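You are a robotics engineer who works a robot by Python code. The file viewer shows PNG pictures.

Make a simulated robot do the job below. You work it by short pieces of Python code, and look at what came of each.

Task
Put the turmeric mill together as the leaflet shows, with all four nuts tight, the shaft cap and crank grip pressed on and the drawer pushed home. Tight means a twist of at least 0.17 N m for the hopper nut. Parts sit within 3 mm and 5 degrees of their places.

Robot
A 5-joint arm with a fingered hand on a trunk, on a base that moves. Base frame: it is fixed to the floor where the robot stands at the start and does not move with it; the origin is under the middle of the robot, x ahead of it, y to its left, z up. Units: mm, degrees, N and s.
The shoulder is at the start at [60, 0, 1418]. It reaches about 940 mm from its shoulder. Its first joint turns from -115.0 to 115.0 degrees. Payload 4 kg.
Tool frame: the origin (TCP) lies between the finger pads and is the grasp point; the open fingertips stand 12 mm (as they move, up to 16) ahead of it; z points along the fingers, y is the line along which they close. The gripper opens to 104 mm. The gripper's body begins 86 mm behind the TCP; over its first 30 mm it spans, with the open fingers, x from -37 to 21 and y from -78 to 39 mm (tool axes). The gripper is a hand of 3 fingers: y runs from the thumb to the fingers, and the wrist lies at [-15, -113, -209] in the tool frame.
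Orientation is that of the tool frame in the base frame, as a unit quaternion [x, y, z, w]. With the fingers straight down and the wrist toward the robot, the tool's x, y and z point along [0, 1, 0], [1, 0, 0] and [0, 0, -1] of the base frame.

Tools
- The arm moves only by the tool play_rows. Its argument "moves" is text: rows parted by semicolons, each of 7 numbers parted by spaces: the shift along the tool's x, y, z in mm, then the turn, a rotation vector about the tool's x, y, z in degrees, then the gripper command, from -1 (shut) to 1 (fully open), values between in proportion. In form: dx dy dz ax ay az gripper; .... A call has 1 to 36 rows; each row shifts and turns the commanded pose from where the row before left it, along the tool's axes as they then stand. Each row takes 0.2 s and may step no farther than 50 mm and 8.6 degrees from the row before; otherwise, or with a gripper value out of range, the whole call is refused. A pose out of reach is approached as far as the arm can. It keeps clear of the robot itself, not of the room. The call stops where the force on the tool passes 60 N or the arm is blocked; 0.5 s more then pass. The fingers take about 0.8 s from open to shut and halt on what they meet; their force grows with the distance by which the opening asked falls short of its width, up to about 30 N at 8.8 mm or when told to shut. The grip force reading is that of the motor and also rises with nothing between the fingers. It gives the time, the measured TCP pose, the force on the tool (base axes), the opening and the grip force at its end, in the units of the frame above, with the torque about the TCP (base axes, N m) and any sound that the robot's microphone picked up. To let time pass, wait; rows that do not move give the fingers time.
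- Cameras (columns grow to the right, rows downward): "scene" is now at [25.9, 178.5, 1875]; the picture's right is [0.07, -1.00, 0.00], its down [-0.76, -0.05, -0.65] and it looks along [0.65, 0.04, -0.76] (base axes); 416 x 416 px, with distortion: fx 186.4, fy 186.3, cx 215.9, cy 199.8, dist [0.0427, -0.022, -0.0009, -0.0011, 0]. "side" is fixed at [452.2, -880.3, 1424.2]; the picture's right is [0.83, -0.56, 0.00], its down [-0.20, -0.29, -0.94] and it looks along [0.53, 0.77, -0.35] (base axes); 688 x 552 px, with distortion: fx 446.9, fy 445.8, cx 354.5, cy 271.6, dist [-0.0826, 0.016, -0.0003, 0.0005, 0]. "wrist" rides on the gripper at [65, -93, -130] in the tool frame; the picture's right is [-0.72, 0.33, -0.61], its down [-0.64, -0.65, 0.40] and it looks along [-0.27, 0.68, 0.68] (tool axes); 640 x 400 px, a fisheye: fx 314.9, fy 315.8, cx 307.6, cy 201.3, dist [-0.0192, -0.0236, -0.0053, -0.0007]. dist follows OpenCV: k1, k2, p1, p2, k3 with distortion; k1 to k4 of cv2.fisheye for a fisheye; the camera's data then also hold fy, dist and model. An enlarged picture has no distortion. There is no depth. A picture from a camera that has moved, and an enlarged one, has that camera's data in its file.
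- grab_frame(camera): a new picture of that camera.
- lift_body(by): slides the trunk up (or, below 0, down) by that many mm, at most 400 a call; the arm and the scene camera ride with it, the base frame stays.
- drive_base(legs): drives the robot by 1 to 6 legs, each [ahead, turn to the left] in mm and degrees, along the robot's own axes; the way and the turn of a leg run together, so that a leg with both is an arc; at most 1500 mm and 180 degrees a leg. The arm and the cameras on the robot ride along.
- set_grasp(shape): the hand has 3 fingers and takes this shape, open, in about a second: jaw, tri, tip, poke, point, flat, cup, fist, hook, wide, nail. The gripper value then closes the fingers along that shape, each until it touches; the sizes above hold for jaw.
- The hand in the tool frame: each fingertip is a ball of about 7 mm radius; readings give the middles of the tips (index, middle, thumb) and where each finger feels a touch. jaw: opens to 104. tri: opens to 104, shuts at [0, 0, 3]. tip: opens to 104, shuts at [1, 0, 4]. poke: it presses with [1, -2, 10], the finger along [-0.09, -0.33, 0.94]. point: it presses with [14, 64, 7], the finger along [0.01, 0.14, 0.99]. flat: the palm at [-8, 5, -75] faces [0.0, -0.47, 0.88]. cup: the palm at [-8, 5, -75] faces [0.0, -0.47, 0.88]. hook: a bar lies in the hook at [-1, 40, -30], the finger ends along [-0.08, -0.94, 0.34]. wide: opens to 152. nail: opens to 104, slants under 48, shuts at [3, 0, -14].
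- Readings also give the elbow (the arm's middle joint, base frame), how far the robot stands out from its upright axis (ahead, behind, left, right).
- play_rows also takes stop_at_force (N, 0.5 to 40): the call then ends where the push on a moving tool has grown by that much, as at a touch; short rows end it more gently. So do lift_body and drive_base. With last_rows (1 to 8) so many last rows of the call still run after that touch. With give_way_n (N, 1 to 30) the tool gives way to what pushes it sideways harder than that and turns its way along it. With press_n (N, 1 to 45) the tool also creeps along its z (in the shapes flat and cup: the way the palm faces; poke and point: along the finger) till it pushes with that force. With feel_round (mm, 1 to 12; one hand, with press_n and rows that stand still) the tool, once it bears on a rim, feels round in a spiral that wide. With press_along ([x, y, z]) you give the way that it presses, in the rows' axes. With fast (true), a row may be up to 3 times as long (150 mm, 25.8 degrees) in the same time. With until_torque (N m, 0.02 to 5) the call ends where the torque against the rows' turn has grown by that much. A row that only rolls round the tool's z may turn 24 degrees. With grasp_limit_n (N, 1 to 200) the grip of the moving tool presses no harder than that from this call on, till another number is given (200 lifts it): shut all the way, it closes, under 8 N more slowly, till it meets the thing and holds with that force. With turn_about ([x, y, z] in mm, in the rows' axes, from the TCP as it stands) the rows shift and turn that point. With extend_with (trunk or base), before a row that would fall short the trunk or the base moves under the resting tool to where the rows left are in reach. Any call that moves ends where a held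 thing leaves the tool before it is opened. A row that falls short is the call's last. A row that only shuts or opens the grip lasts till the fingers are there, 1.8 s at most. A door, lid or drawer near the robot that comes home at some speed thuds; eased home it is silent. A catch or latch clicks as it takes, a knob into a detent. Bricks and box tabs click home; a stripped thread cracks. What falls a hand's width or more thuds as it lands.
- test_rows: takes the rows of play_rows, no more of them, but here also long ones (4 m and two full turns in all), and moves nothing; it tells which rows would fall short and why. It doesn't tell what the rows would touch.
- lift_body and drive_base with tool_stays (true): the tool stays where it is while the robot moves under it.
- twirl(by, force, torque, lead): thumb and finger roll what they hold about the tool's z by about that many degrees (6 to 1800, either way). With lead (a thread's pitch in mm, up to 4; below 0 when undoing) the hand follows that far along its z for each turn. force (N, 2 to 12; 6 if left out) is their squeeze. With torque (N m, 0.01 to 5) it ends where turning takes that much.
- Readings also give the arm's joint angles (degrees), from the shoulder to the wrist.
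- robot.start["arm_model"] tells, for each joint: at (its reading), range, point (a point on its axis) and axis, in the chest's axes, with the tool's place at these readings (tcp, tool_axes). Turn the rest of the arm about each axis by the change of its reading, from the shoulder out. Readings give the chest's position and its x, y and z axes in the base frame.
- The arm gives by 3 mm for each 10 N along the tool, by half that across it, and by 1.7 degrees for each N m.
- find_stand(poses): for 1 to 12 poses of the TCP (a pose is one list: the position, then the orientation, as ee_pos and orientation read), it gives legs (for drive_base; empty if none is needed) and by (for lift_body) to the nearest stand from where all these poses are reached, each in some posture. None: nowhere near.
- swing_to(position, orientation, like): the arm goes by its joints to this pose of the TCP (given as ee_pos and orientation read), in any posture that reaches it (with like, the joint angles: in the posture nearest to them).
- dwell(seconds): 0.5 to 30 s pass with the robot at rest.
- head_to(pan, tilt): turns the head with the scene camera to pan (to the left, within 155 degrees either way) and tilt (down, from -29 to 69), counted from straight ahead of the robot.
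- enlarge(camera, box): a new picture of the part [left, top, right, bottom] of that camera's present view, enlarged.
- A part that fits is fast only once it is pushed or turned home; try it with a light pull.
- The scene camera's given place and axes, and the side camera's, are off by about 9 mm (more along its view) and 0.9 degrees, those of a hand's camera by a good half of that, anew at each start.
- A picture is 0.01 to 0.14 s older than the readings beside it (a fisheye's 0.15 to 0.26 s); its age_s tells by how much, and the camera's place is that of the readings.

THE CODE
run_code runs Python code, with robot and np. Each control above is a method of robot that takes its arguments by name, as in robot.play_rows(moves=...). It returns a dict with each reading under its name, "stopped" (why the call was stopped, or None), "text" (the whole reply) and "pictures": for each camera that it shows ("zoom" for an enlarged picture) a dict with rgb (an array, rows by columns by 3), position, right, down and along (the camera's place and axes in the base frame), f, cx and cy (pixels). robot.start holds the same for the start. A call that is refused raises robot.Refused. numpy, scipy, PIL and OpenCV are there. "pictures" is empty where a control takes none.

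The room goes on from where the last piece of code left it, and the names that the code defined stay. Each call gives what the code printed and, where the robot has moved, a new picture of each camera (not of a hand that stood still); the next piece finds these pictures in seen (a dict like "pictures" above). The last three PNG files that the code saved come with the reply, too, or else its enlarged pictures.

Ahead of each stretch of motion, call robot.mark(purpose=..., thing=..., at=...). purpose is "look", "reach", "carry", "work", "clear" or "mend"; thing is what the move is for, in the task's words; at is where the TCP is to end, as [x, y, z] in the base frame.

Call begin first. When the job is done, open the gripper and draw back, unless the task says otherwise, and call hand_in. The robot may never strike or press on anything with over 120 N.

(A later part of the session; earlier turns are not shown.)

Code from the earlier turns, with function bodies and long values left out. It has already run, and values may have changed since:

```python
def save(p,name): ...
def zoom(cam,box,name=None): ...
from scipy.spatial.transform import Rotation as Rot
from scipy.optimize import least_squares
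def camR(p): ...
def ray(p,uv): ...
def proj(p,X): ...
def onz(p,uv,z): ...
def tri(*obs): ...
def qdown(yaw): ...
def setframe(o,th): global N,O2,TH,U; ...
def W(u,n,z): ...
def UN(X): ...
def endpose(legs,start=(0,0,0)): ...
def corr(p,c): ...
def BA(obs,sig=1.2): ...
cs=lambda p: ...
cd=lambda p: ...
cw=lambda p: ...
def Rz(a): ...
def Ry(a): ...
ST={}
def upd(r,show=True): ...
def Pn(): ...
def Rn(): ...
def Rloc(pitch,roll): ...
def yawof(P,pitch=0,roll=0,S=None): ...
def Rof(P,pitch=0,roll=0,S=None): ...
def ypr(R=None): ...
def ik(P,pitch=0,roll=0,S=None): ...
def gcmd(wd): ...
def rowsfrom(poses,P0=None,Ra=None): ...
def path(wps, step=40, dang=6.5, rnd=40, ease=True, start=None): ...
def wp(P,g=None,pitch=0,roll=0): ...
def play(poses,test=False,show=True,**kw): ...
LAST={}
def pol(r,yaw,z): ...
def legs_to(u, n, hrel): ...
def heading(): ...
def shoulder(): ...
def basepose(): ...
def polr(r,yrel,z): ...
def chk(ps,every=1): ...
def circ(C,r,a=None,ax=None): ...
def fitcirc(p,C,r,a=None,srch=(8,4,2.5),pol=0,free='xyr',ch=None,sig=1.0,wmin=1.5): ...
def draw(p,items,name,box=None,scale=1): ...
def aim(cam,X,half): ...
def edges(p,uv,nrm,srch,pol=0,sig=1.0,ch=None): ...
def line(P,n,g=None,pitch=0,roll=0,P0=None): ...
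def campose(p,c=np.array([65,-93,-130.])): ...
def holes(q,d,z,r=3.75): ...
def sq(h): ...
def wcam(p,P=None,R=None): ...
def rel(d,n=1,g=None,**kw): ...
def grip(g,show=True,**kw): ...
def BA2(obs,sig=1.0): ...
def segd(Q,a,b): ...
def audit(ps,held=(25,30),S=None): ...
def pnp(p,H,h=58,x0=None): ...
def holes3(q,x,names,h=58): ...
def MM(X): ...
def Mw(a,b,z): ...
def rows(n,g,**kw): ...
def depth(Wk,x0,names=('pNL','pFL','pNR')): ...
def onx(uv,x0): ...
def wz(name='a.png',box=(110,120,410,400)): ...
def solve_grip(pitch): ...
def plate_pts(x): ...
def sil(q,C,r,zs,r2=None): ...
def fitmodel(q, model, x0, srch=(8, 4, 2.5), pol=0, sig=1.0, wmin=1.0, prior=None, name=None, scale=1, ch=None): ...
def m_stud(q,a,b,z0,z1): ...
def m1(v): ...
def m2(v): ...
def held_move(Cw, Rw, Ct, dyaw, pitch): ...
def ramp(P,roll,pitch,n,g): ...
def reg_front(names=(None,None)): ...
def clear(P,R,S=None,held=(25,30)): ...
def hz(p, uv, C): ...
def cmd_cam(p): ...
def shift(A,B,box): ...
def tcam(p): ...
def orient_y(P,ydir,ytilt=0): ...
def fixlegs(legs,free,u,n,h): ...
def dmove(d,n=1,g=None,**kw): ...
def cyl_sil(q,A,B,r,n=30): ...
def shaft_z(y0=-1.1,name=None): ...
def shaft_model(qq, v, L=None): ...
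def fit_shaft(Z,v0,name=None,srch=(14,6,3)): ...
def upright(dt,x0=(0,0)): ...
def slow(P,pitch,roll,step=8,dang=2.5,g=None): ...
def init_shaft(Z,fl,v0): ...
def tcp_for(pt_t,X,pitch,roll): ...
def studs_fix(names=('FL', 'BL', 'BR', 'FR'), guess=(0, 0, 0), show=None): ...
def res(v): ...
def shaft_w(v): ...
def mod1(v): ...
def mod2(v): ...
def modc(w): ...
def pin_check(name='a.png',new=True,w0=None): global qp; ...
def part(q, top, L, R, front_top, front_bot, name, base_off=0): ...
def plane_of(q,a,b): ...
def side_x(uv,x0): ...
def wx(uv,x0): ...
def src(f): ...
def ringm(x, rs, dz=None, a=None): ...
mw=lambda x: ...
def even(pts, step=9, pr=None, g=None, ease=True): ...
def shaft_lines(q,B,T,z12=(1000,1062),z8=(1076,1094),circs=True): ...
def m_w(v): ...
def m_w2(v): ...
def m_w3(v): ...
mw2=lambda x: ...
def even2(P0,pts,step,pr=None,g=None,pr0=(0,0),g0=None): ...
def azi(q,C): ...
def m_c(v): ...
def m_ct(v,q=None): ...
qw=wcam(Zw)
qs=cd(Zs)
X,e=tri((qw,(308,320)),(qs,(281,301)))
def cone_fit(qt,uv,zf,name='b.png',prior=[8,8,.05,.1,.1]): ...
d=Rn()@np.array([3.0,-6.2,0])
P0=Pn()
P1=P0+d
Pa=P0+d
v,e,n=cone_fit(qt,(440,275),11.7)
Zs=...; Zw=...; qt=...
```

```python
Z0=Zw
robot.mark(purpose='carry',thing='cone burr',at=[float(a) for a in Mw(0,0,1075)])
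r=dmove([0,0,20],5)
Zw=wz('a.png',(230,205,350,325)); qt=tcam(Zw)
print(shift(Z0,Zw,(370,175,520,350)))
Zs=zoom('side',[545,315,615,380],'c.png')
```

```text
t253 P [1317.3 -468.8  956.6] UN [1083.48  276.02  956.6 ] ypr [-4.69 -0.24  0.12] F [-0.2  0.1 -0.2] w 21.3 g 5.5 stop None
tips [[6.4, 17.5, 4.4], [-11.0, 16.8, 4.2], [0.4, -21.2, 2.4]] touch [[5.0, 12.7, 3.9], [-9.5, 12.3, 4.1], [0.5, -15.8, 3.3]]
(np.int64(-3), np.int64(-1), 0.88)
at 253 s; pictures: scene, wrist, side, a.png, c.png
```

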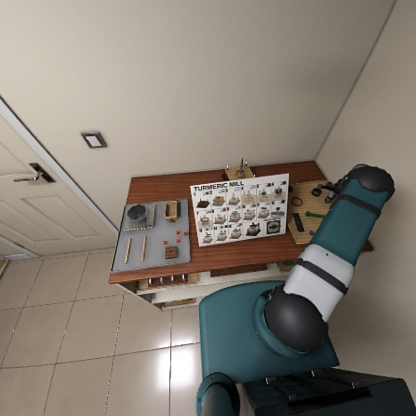

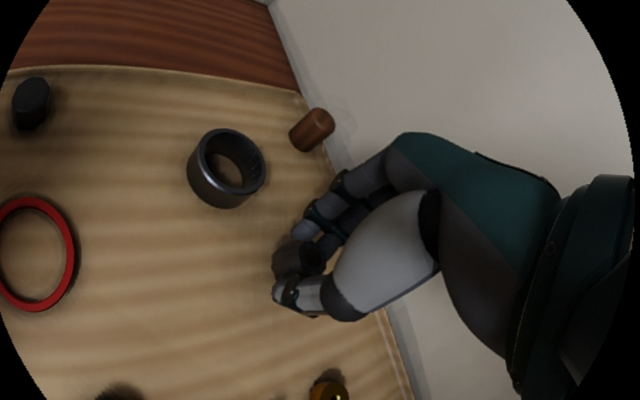

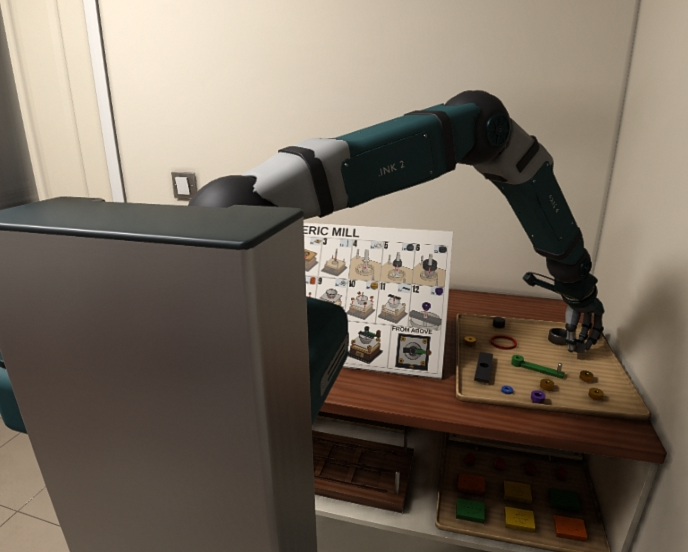

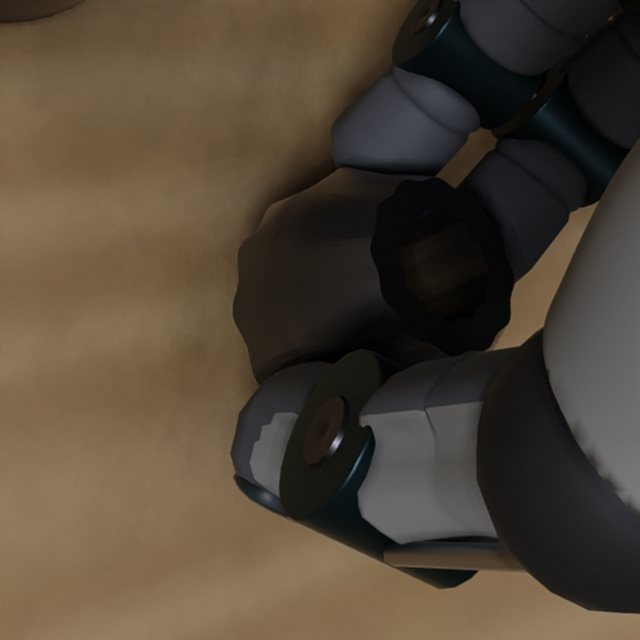

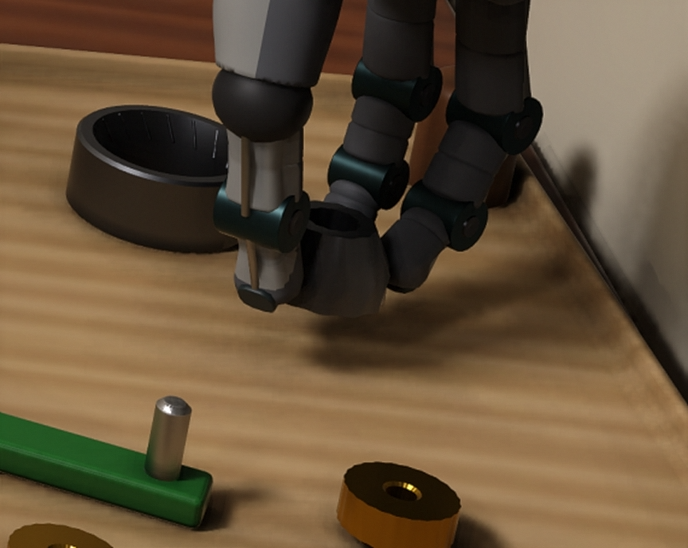

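```python
Z0=Zw
ps=even([W(1070,288,985),W(1010,345,1005),W(960,392,1040)],step=9)
audit(ps,held=(14,18))
r=play(ps); print(r['fingertips'],r.get('touch'))
Zw=wz('a.png',(230,205,350,325)); qt=tcam(Zw)
print(shift(Z0,Zw,(370,175,520,350)),shift(Z0,Zw,(300,185,420,340)))
```

```text
rows 24 leaflet gap 61 cam at [ 961.9   390.22 1038.31] D 600..610 wall 59
t258 P [1322.9 -299.3 1039.9] UN [ 959.34  391.57 1039.9 ] ypr [ 8.77  0.4  -0.18] F [-0.3  0.  -0.2] w 21.3 g 6.1 stop None
[[6.4, 17.5, 4.4], [-11.0, 16.8, 4.2], [0.4, -21.2, 2.4]] [[5.1, 13.0, 4.6], [-8.9, 11.7, 3.6], [1.8, -15.9, 3.0]]
(np.int64(0), np.int64(1), 0.91) (np.int64(106), np.int64(222), 0.78)
at 258 s; pictures: scene, wrist, side, a.png
```

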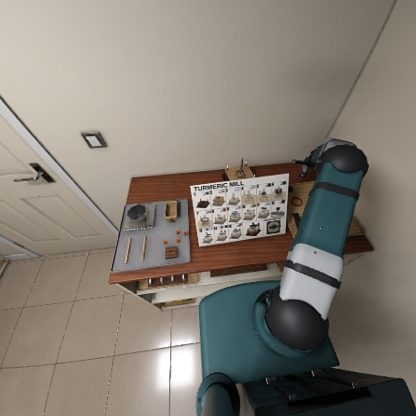

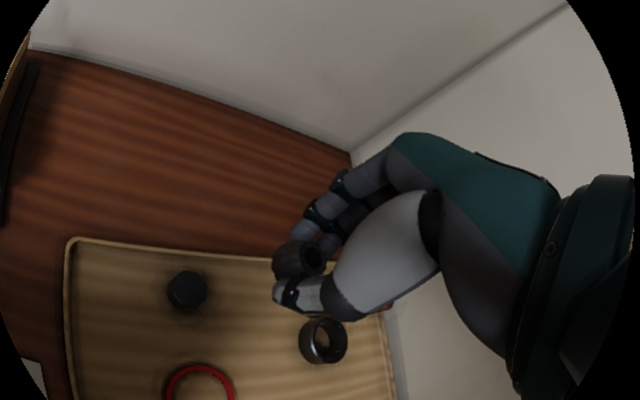

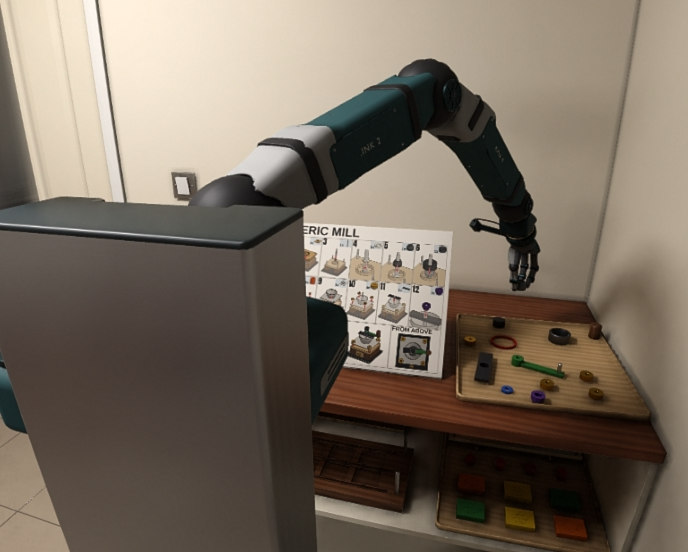

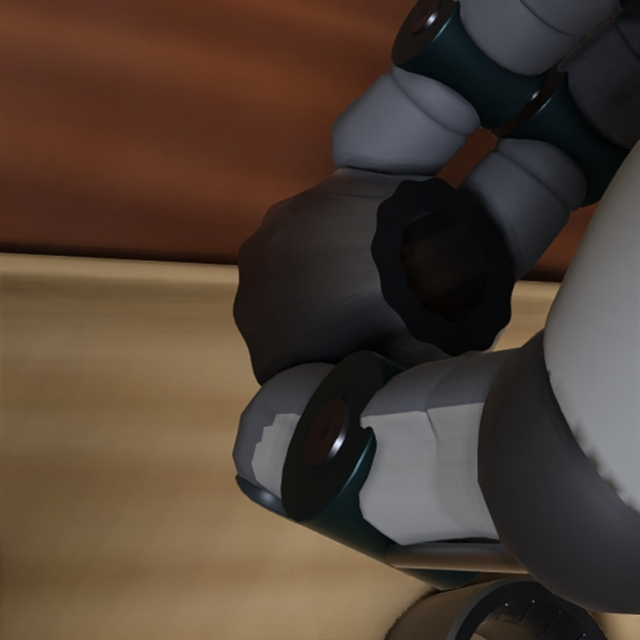

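```python
def m_ct2(v,q):
    R=Rot.from_rotvec(np.radians([v[3],v[4],0])).as_matrix(); C=np.array(v[:3]); e1,e2,e3=R.T; w=q['position']-C; a0=np.degrees(np.arctan2(w@e2,w@e1))
    return [circ(C,15.7,a0+np.linspace(-20,60,40),(e1,e2)),circ(C-e3*20,10.1,a0+np.linspace(-110,110,40),(e1,e2))]
X=onz(qt,np.array([443,266.]),-7.7); print(X)
vc,e,n=fitmodel(qt,lambda v:m_ct2(v,qt),[X[0],X[1],12.3,0,0],srch=(10,7,5),name='b.png',prior=[3,3,.2,2,2]); print(vc,e,n)
SH=W(654.0,492.2,1101.5)
P1=tcp_for(np.array([-2.2,-.5,12.3]),SH+[0,0,15],0,0)
ps=even([W(850,450,1105),W(750,476,1130),P1],step=11)
audit(ps,held=(14,18))
r=play(ps); print(r['fingertips'],r.get('touch'))
Zw=wz('a.png',(215,205,345,335)); qt=tcam(Zw)
Zc=zoom('scene',[225,145,260,180],'c.png')
```

```text
[-1.33 -0.2  -7.7 ]
[-1.8   0.01 12.32  0.38 -0.96] 1.63 72
rows 34 leaflet gap 59 cam at [ 956.84  393.42 1042.04] D 609..613 wall 40
t265 P [1197.6   -3.1 1128.9] UN [ 653.69  491.63 1128.9 ] ypr [34.61 -0.3  -0.27] F [-0.1  0.1 -0.9] w 22.3 g 5.9 stop None
[[6.0, 16.7, 3.7], [-10.6, 15.3, 4.4], [-0.4, -22.0, 2.5]] [[4.7, 11.8, 4.0], [-10.2, 12.6, 4.2], [0.8, -15.8, 3.4]]
at 265 s; pictures: scene, wrist, side, b.png, a.png, c.png
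```

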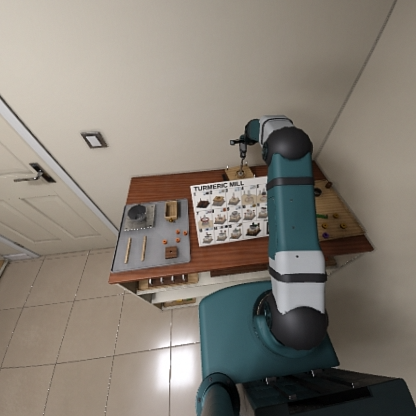

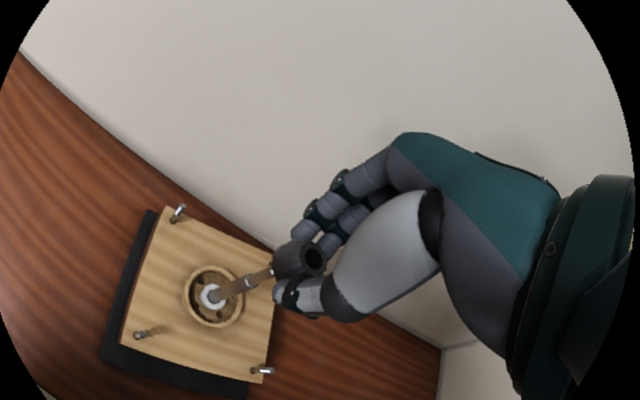

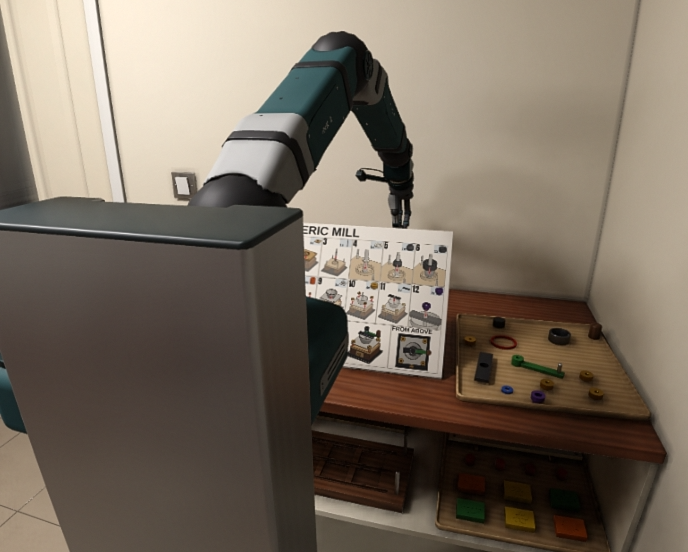

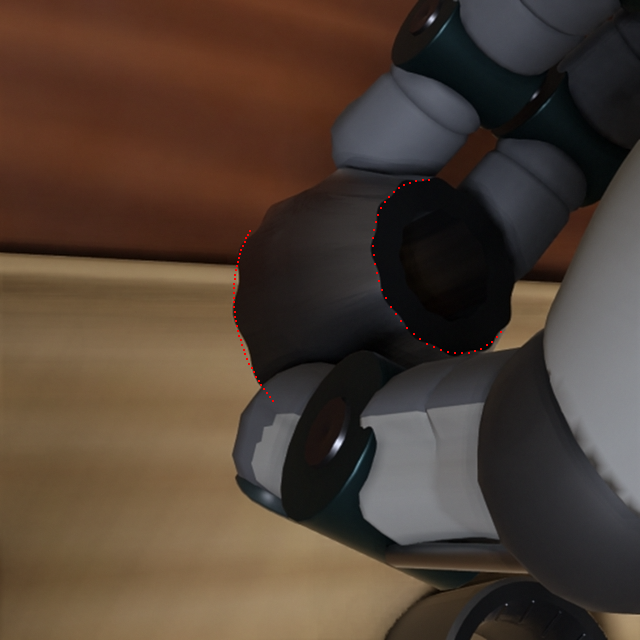

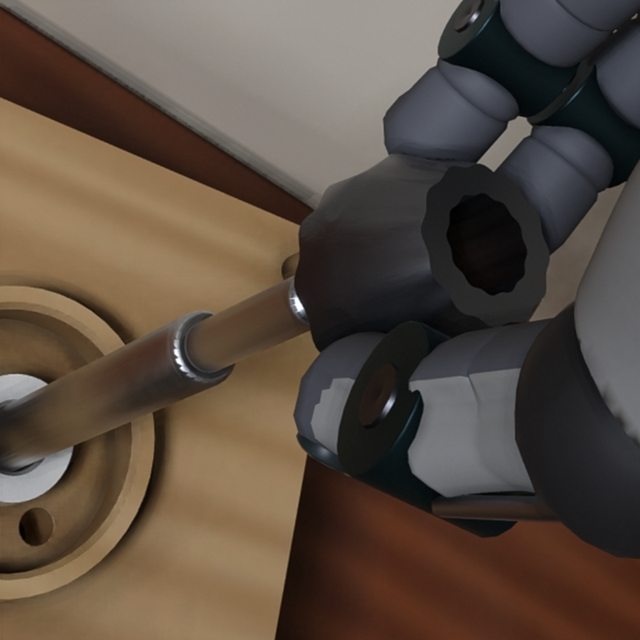

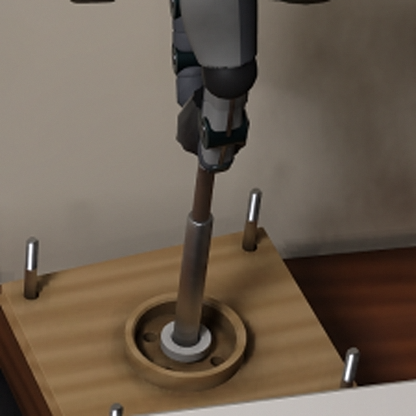

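```python
def shaft_fit(Zw,uv_step,name='b.png',z12=(1020,1062),z8=(1076,1092)):
    q=wcam(Zw); Ps=onz(q,np.array(uv_step,float),1069)
    def m(v):
        T=np.r_[v[0:2],1101.5]; Bv=np.r_[v[0:2]+v[2:4],989]; L,(at,e1,e2,a0)=shaft_lines(q,Bv,T,z12=z12,z8=z8)
        return L+[circ(at(1068.3),5.9,a0+np.linspace(-60,60,24),(e1,e2))]
    v,e,n=fitmodel(q,m,np.r_[Ps[:2],0,0],srch=(10,6,3),sig=1.2,name=name,scale=1.4,prior=[3,3,.5,.5])
    T=np.r_[v[:2],1101.5]; print('shaft top',UN(T),'lean',v[2:],e,n); return T
X=onz(qt,np.array([487,245.]),-7.7); print(X)
vc,e,n=fitmodel(qt,lambda v:m_ct2(v,qt),[X[0],X[1],12.3,0,0],srch=(10,7,5),prior=[3,3,.2,2,2]); print(vc,e,n)
T=shaft_fit(Zw,(205,349))
print('shaft top in tool',Rn().T@(T-Pn()),'cone',UN(Pn()+Rn()@vc[:3]))
```

```text
[-2.1  -0.38 -7.7 ]
[-0.98 -1.95  9.17 -1.06 -1.11] 1.41 75
shaft top [ 654.    493.81 1101.5 ] lean [-4.4  -0.31] 0.29 91
shaft top in tool [ 0.01  2.34 27.39] cone [ 654.48  489.53 1119.74]
at 265 s; pictures: b.png
```

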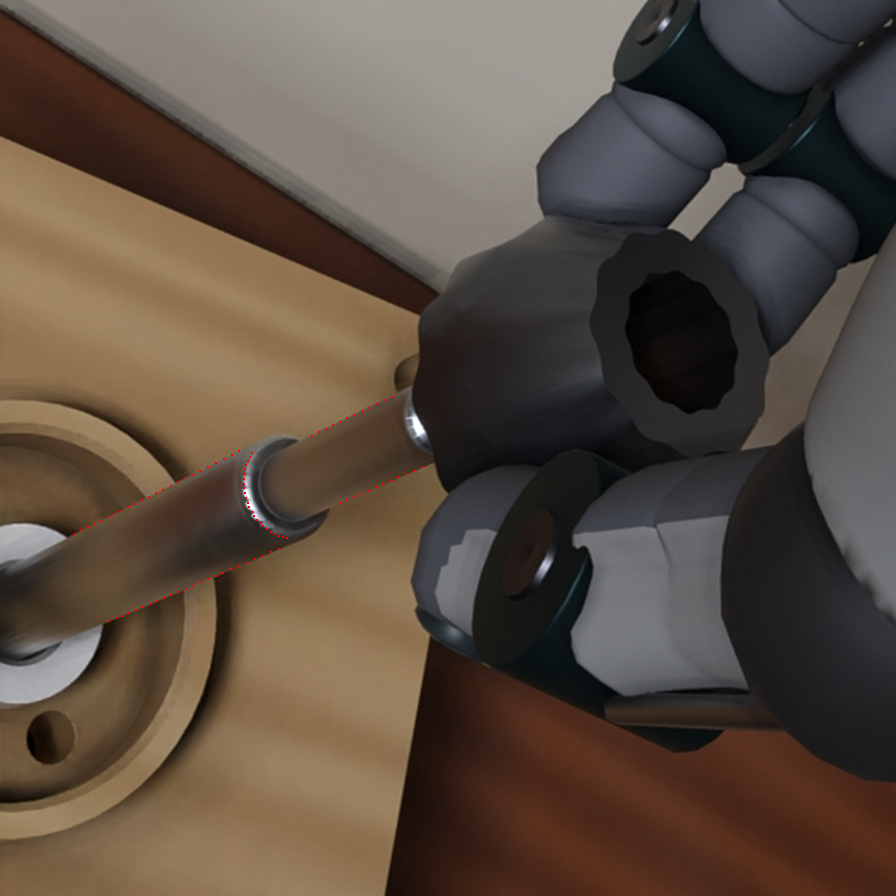

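```python
def shaft_fit(Zw,uv_step,name='b.png',z12=(1020,1062),z8=(1076,1092),zs=1068.3):
    q=wcam(Zw); Ps=onz(q,np.array(uv_step,float),1069); h=Ps-q['position']; h=np.array([-h[1],h[0]]); h/=np.linalg.norm(h)
    def m(v):
        T=np.r_[v[0:2],1101.5]; Bv=np.r_[v[0:2]+h*v[2],989]; L,(at,e1,e2,a0)=shaft_lines(q,Bv,T,z12=z12,z8=z8)
        return L+[circ(at(zs),5.9,a0+np.linspace(-60,60,24),(e1,e2))]
    v,e,n=fitmodel(q,m,np.r_[Ps[:2],0],srch=(10,6,3),sig=1.2,name=name,scale=1.4)
    T=np.r_[v[:2],1101.5]; print('shaft top',UN(T),'side lean',v[2:],e,n); return T
vc,e,n=fitmodel(qt,lambda v:m_ct2([v[0],v[1],12.3,0,0],qt),[X[0],X[1]],srch=(10,7,5),name='a.png'); print(vc,e,n)
T=shaft_fit(Zw,(205,349))
print('shaft top in tool',Rn().T@(T-Pn()),'cone',UN(Pn()+Rn()@np.r_[vc,12.3]))
print(Rn().T@(onz(wcam(Zw),np.array([312,297.]),1101.5)-Pn()))
```

```text
[-2.13 -0.39] 1.54 73
shaft top [ 653.24  492.9  1101.5 ] side lean [-0.21] 0.39 89
shaft top in tool [ 0.66  1.36 27.39] cone [ 655.79  490.94 1116.61]
[ 1.8  -0.13 27.4 ]
at 265 s; pictures: a.png, b.png
```

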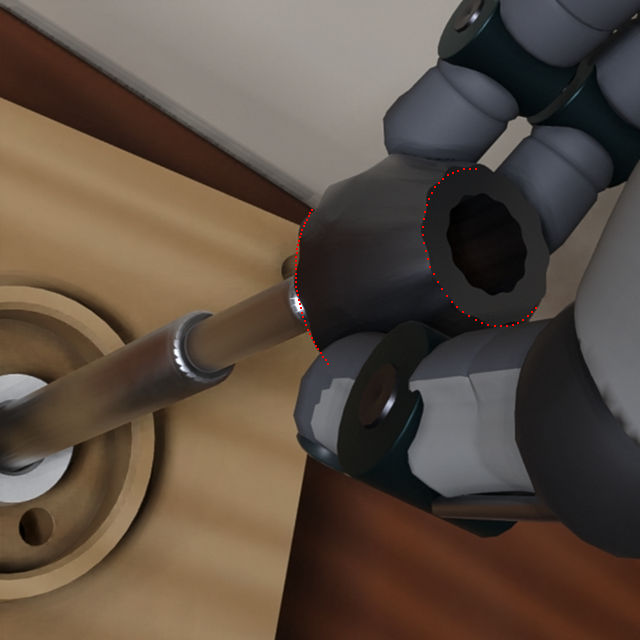

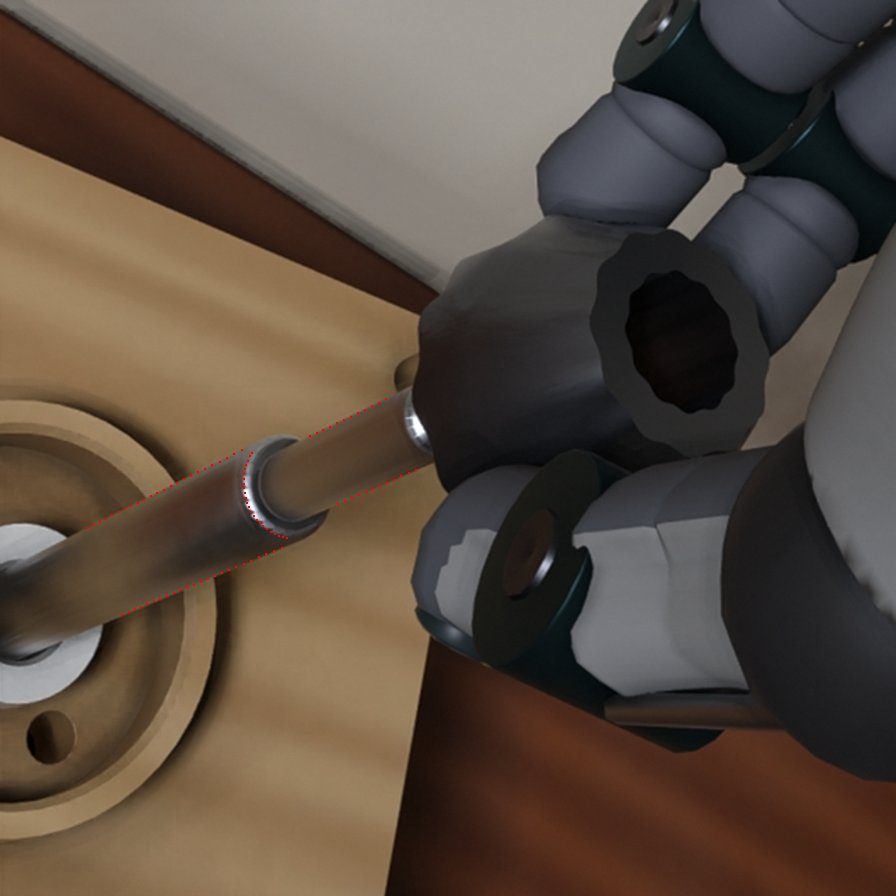

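```python
def dm(dt,n,still=0,g=None,**kw):
    # shift dt=(tool x, tool y, down) with x,y kept level
    R=Rn(); ex=R[:,0].copy(); ey=R[:,1].copy(); ex[2]=0; ey[2]=0; d=ex/np.linalg.norm(ex)*dt[0]+ey/np.linalg.norm(ey)*dt[1]-np.array([0,0,dt[2]])
    g=ST['g'] if g is None else g; v=R.T@d/n
    r=robot.play_rows(moves='; '.join(['%.3f %.3f %.3f 0 0 0 %.3f'%(*v,g)]*n+['0 0 0 0 0 0 %.3f'%g]*still),**kw); ST['g']=g; LAST['r']=r; upd(r); print('tips',r['fingertips'],'touch',r.get('touch'),r.get('heard')); return r
r=dm((3.1,1.3,10),3,still=4)
Zw=wz('a.png',(215,205,345,335)); qt=tcam(Zw)
```

```text
t267 P [1195.8    1.6 1119.3] UN [ 648.97  493.36 1119.3 ] ypr [34.83 -0.46 -0.18] F [ 0.1  0.7 -0.6] w 22.3 g 5.9 stop None
tips [[6.0, 16.7, 3.7], [-10.6, 15.3, 4.4], [-0.4, -22.0, 2.5]] touch [[5.0, 12.2, 5.0], [-8.4, 11.6, 4.5], [1.0, -15.6, 3.4]] None
at 267 s; pictures: scene, wrist, side, a.png
```

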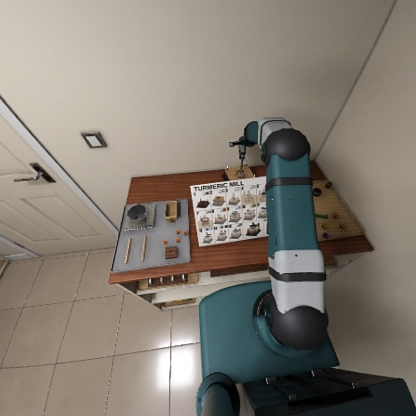

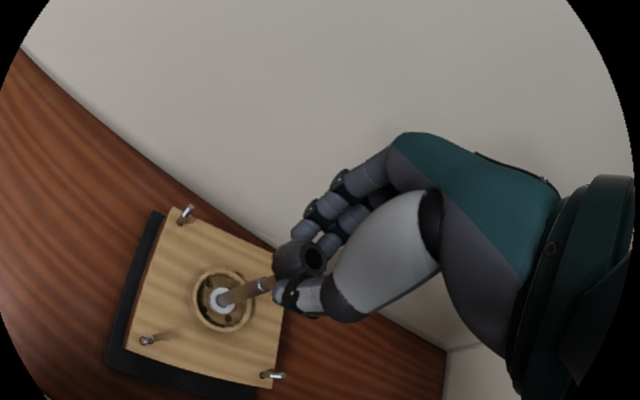

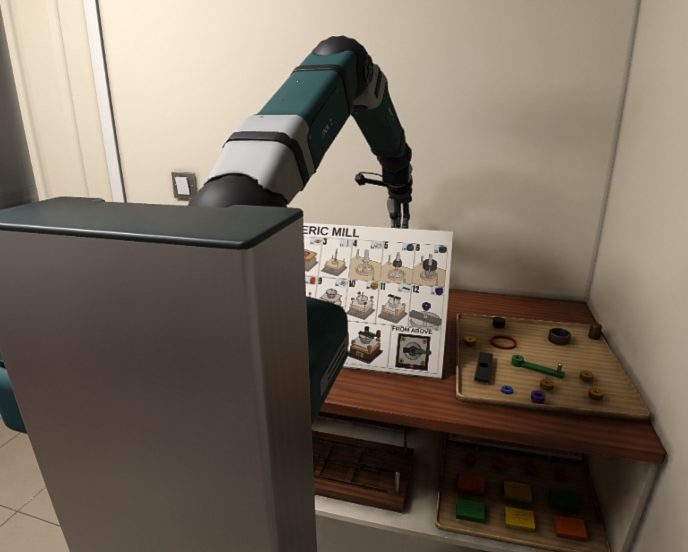

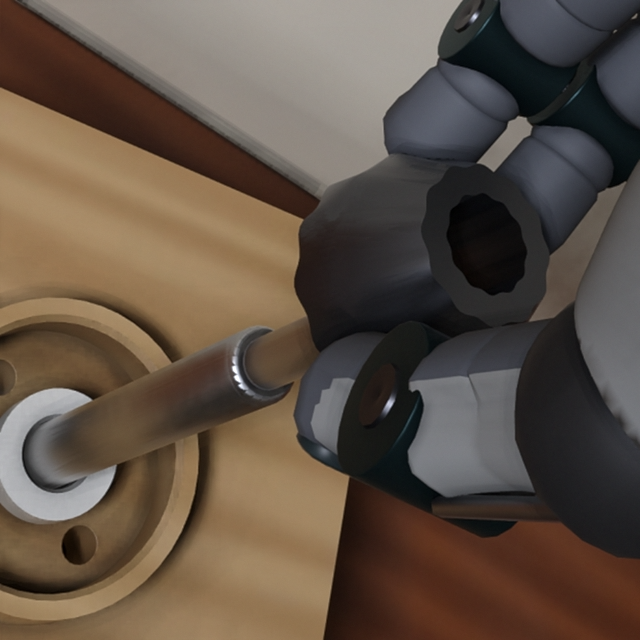

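```python
T=shaft_fit(Zw,(264,366),z8=(1074,1082))
print('shaft top in tool',Rn().T@(T-Pn()), ST['joint angles'])
```

```text
shaft top [ 654.54  492.55 1101.5 ] side lean [-0.67] 0.6 73
shaft top in tool [-5.59 -0.08 17.81] [6.1, 51.8, 0.0, 69.8, 0.0, 21.7, 0.1]
at 267 s; pictures: b.png
```

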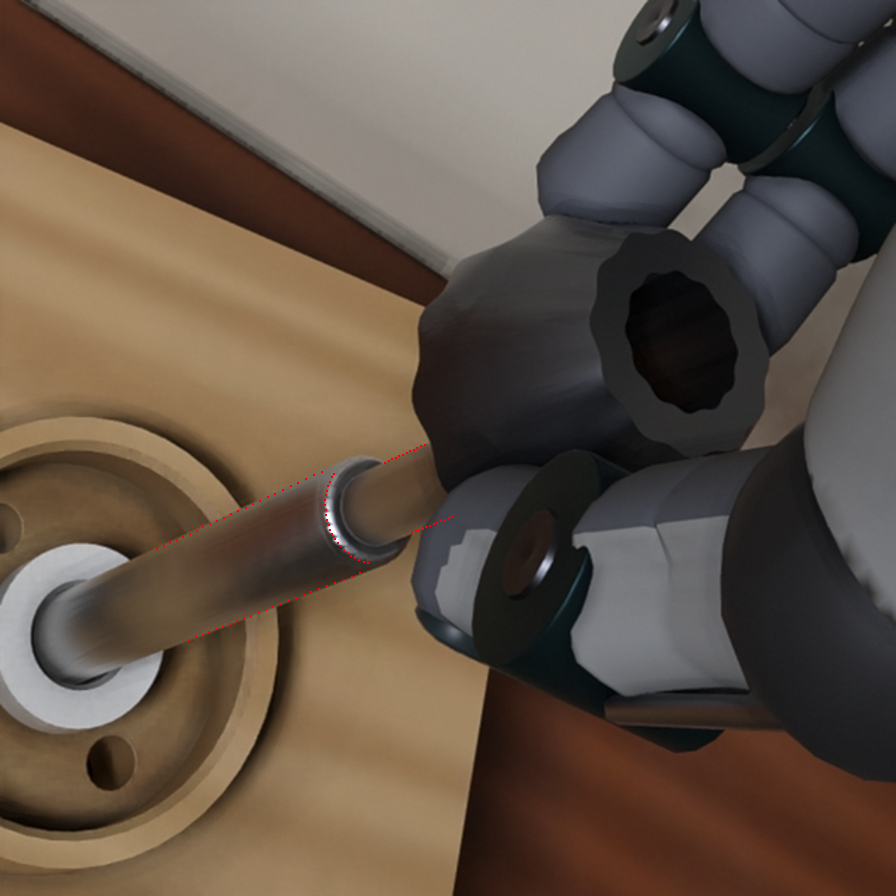

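```python
r=dm((-3.3,0.4,2),2,still=7)
Zw=wz('a.png',(215,205,345,335)); qt=tcam(Zw)
uv=proj(wcam(Zw),W(654.3,492.6,1069)); T=shaft_fit(Zw,uv,z8=(1074,1080))
print('shaft top in tool',Rn().T@(T-Pn()))
```

```text
t269 P [1198.7   -0.7 1117.2] UN [ 652.61  494.04 1117.2 ] ypr [34.61 -0.3  -0.27] F [ 0.4  0.3 -1.1] w 22.3 g 6.0 stop None
tips [[6.0, 16.7, 3.7], [-10.6, 15.3, 4.4], [-0.4, -22.0, 2.5]] touch [[5.3, 12.1, 4.3], [-9.2, 12.5, 4.2], [0.6, -16.6, 2.9]] None
shaft top [ 655.17  493.35 1101.5 ] side lean [-0.4] 0.5 87
shaft top in tool [-2.58 -0.32 15.71]
at 269 s; pictures: scene, wrist, side, a.png, b.png
```

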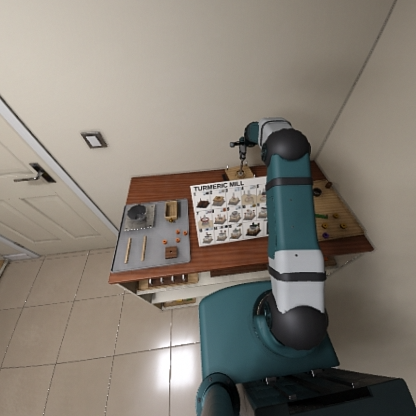

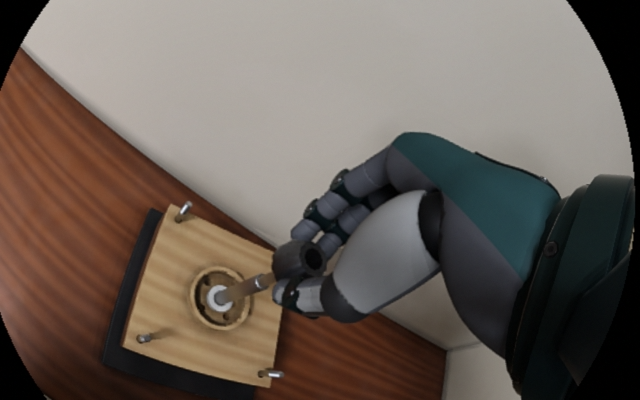

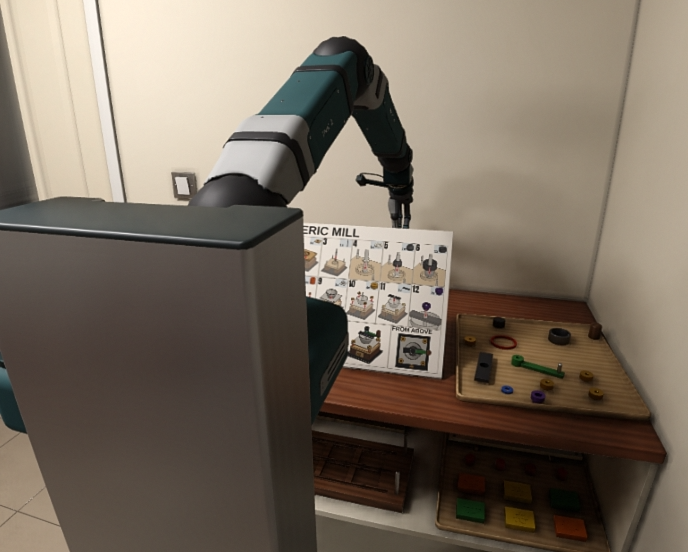

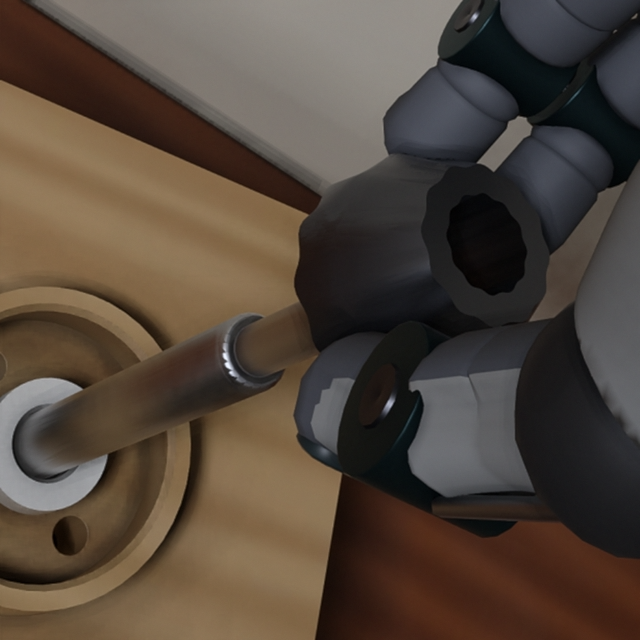

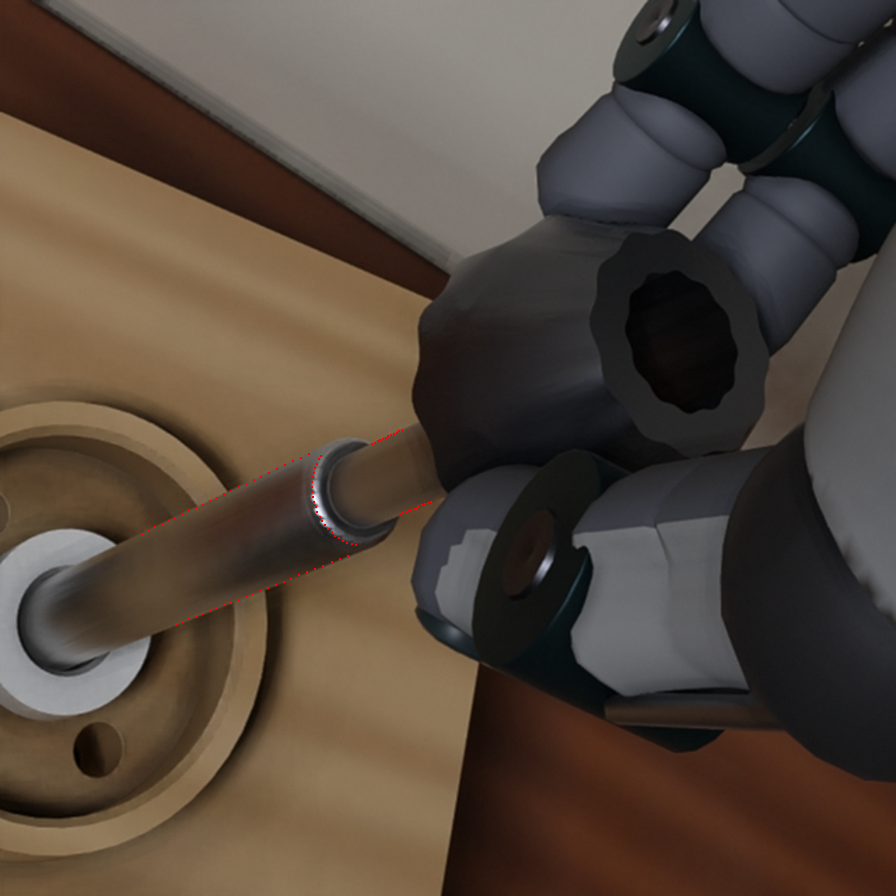

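```python
r=dm((-0.3,0,80),16,stop_at_force=2.5)
Zw=wz('a.png',(230,200,370,340)); qt=tcam(Zw)
Zc=zoom('scene',[225,145,260,180],'c.png')
```

```text
t272 P [1197.8   -0.3 1035.4] UN [ 651.71  493.62 1035.4 ] ypr [34.74 -0.35 -0.1 ] F [-0.1 -0.5  0.1] w 22.3 g 6.5 stop None
tips [[6.0, 16.7, 3.7], [-10.6, 15.3, 4.4], [-0.4, -22.0, 2.5]] touch [[4.9, 12.0, 3.4], [-9.5, 12.8, 3.8], [1.5, -16.7, 2.7]] None
at 272 s; pictures: scene, wrist, side, a.png, c.png
```

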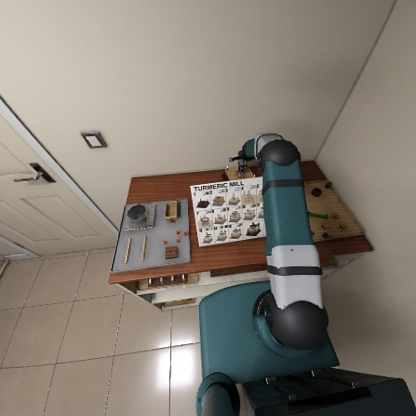

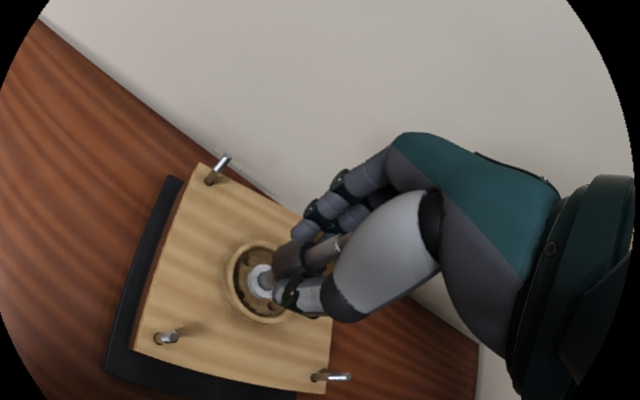

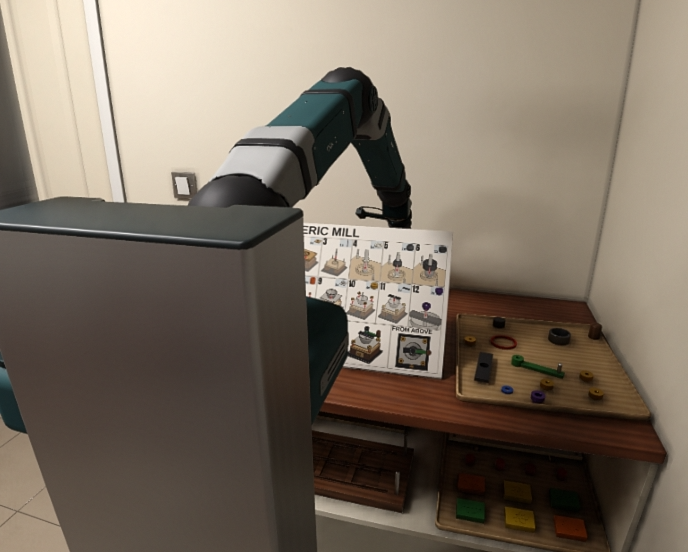

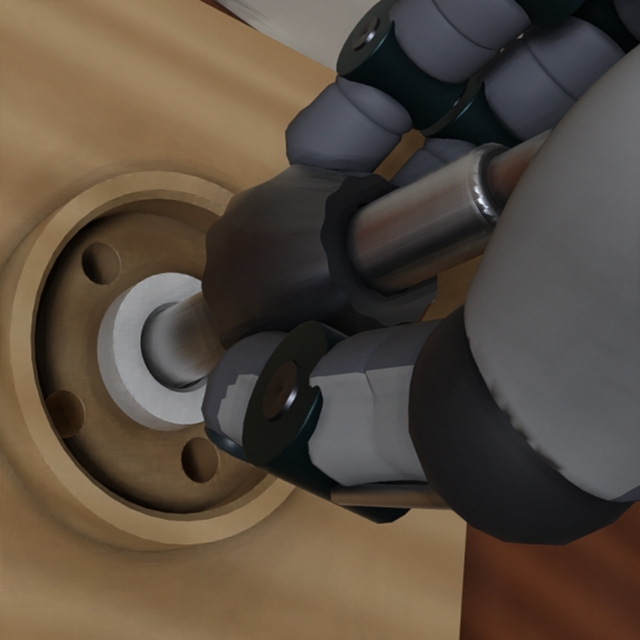

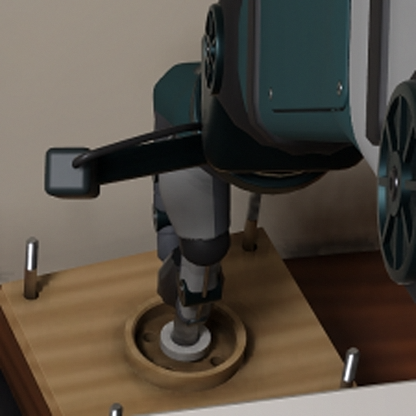

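```python
robot.mark(purpose='clear',thing='cone burr',at=[float(a) for a in Pn()+[0,0,85]])
r=grip(gcmd(46)); print(r.get('heard'))
def lean_pr(th,yt=0):
    # pitch, roll for a hand that leans by th to the right with its closing line level
    f=lambda w:[np.degrees(np.arcsin(Rloc(w[0],w[1])[2,0]))-th,np.degrees(np.arcsin(Rloc(w[0],w[1])[2,1]))-yt]
    return least_squares(f,[0,th*1.5]).x
for th in (13,20,24,-10):
    pr=lean_pr(th); R=Rof(Mw(0,0,1006),*pr); print(th,pr,'y dir from u',np.degrees(np.arctan2(R[:,1]@N,R[:,1]@U)),'z',R[:,2]@U,R[:,2]@N,clear(Mw(0,0,1006),R,None,(17,25)),ik(Mw(0,0,1006),*pr))
Zw=wz('a.png',(220,200,360,340))
Zc=zoom('scene',[225,145,260,180],'c.png')
```

```text
t274 P [1197.7   -0.3 1035.7] UN [ 651.65  493.55 1035.7 ] ypr [34.74 -0.35 -0.1 ] F [-0.1  0.9 -0.1] w 45.4 g 0.1 stop None
tips [[6.4, 30.1, 4.0], [-10.8, 29.6, 4.0], [-0.3, -31.4, 3.3]] touch None
None
13 [ 1.91 20.99] y dir from u 66.13655510063522 z -0.20572049535530135 0.09100579454746192 (37.7, 'fore') (array([ 7.59, 61.61, 73.15,  6.33]), np.float64(601.9291879656491))
20 [ 4.37 31.17] y dir from u 57.99190009985133 z -0.2900239061778017 0.18128406517378232 (25.2, 'fore') (array([ 7.94, 60.89, 76.59,  1.15]), np.float64(591.0627689437724))
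24 [ 6.15 36.5 ] y dir from u 53.89092380795657 z -0.3286011264280087 0.23969980502800442 (16.7, 'fore') (array([ 8.09, 60.58, 78.67, -2.4 ]), np.float64(584.2255913878454))
-10 [  1.14 -16.33] y dir from u 97.4980965264771 z 0.17216334633482028 0.022659915839250706 (50.0, 'fore') (array([ 5.82, 62.42, 69.78,  9.67]), np.float64(612.0646081161639))
at 274 s; pictures: scene, wrist, side, a.png, c.png
```

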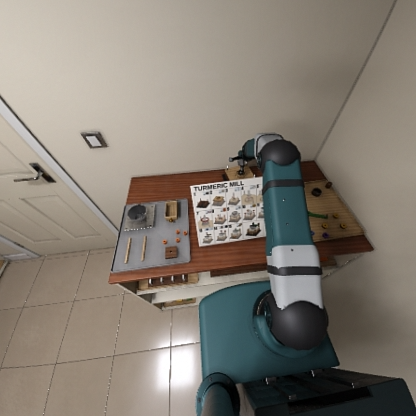

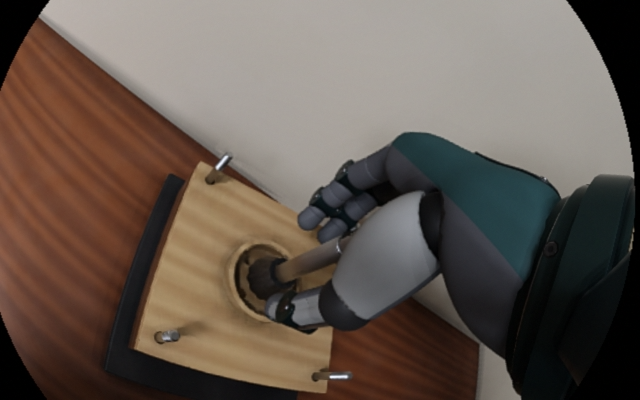

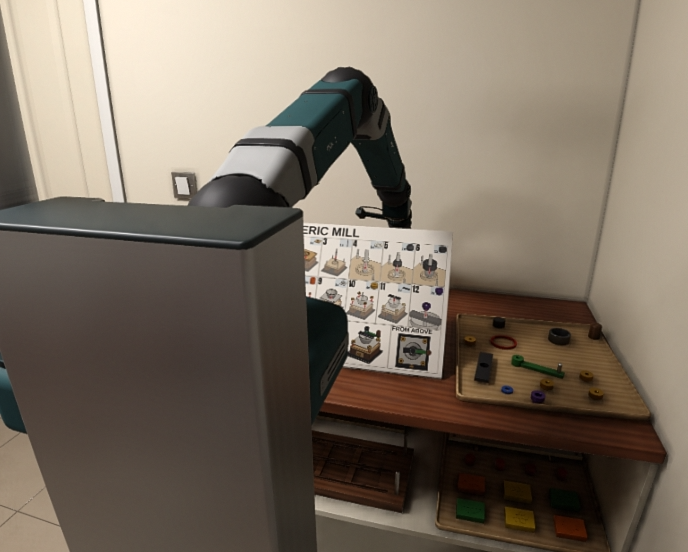

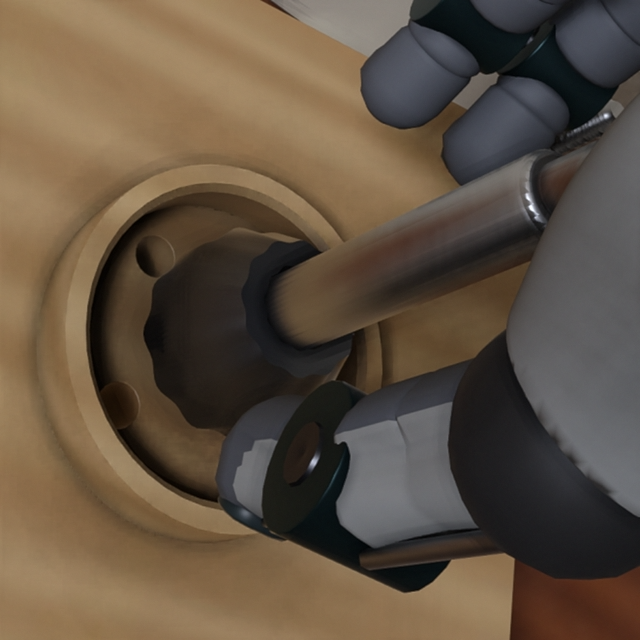

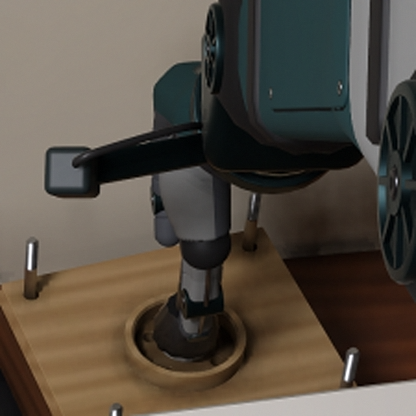

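```python
print('cone top',hz(wcam(Zw),np.array([298,305.]),W(654.3,492.6,0)))
PR=lean_pr(20); gc=np.array([-2.2,0,3.6])
RB=W(1062,348,924.5)
P1=tcp_for(gc,RB+[0,0,13+30],*PR)
robot.mark(purpose='reach',thing='ring burr',at=[float(a) for a in P1-[0,0,30]])
Pa=Pn()+[0,0,88]
ps=line(Pa,4)+even2(Pa,[W(750,478,1128),W(860,448,1100),W(980,400,1035),W(1052,355,990),P1],30,pr=[(0,3),(1,12),(3,24),PR,PR],g=gcmd(64))
ps+=[ps[-1]]*4
print(audit(ps,held=(0,5)))
r=play(ps); print(r['fingertips'])
Zs=zoom('side',[520,290,610,370],'a.png')
Zw=wz('b.png',(200,170,380,350))
```

```text
cone top (np.float64(1011.6), 0.8)
rows 27 leaflet gap 76 body at [ 893.66  436.47 1085.57] D 607..621 wall 40
True
t279 P [1361.8 -404.2  971.3] UN [1063.99  352.    971.3 ] ypr [-0.75  4.24 30.98] F [0.  0.2 0.2] w 64.4 g 0.1 stop None
[[6.5, 39.2, 4.2], [-11.9, 39.0, 4.4], [-0.6, -38.8, 3.0]]
at 279 s; pictures: scene, wrist, side, a.png, b.png
```

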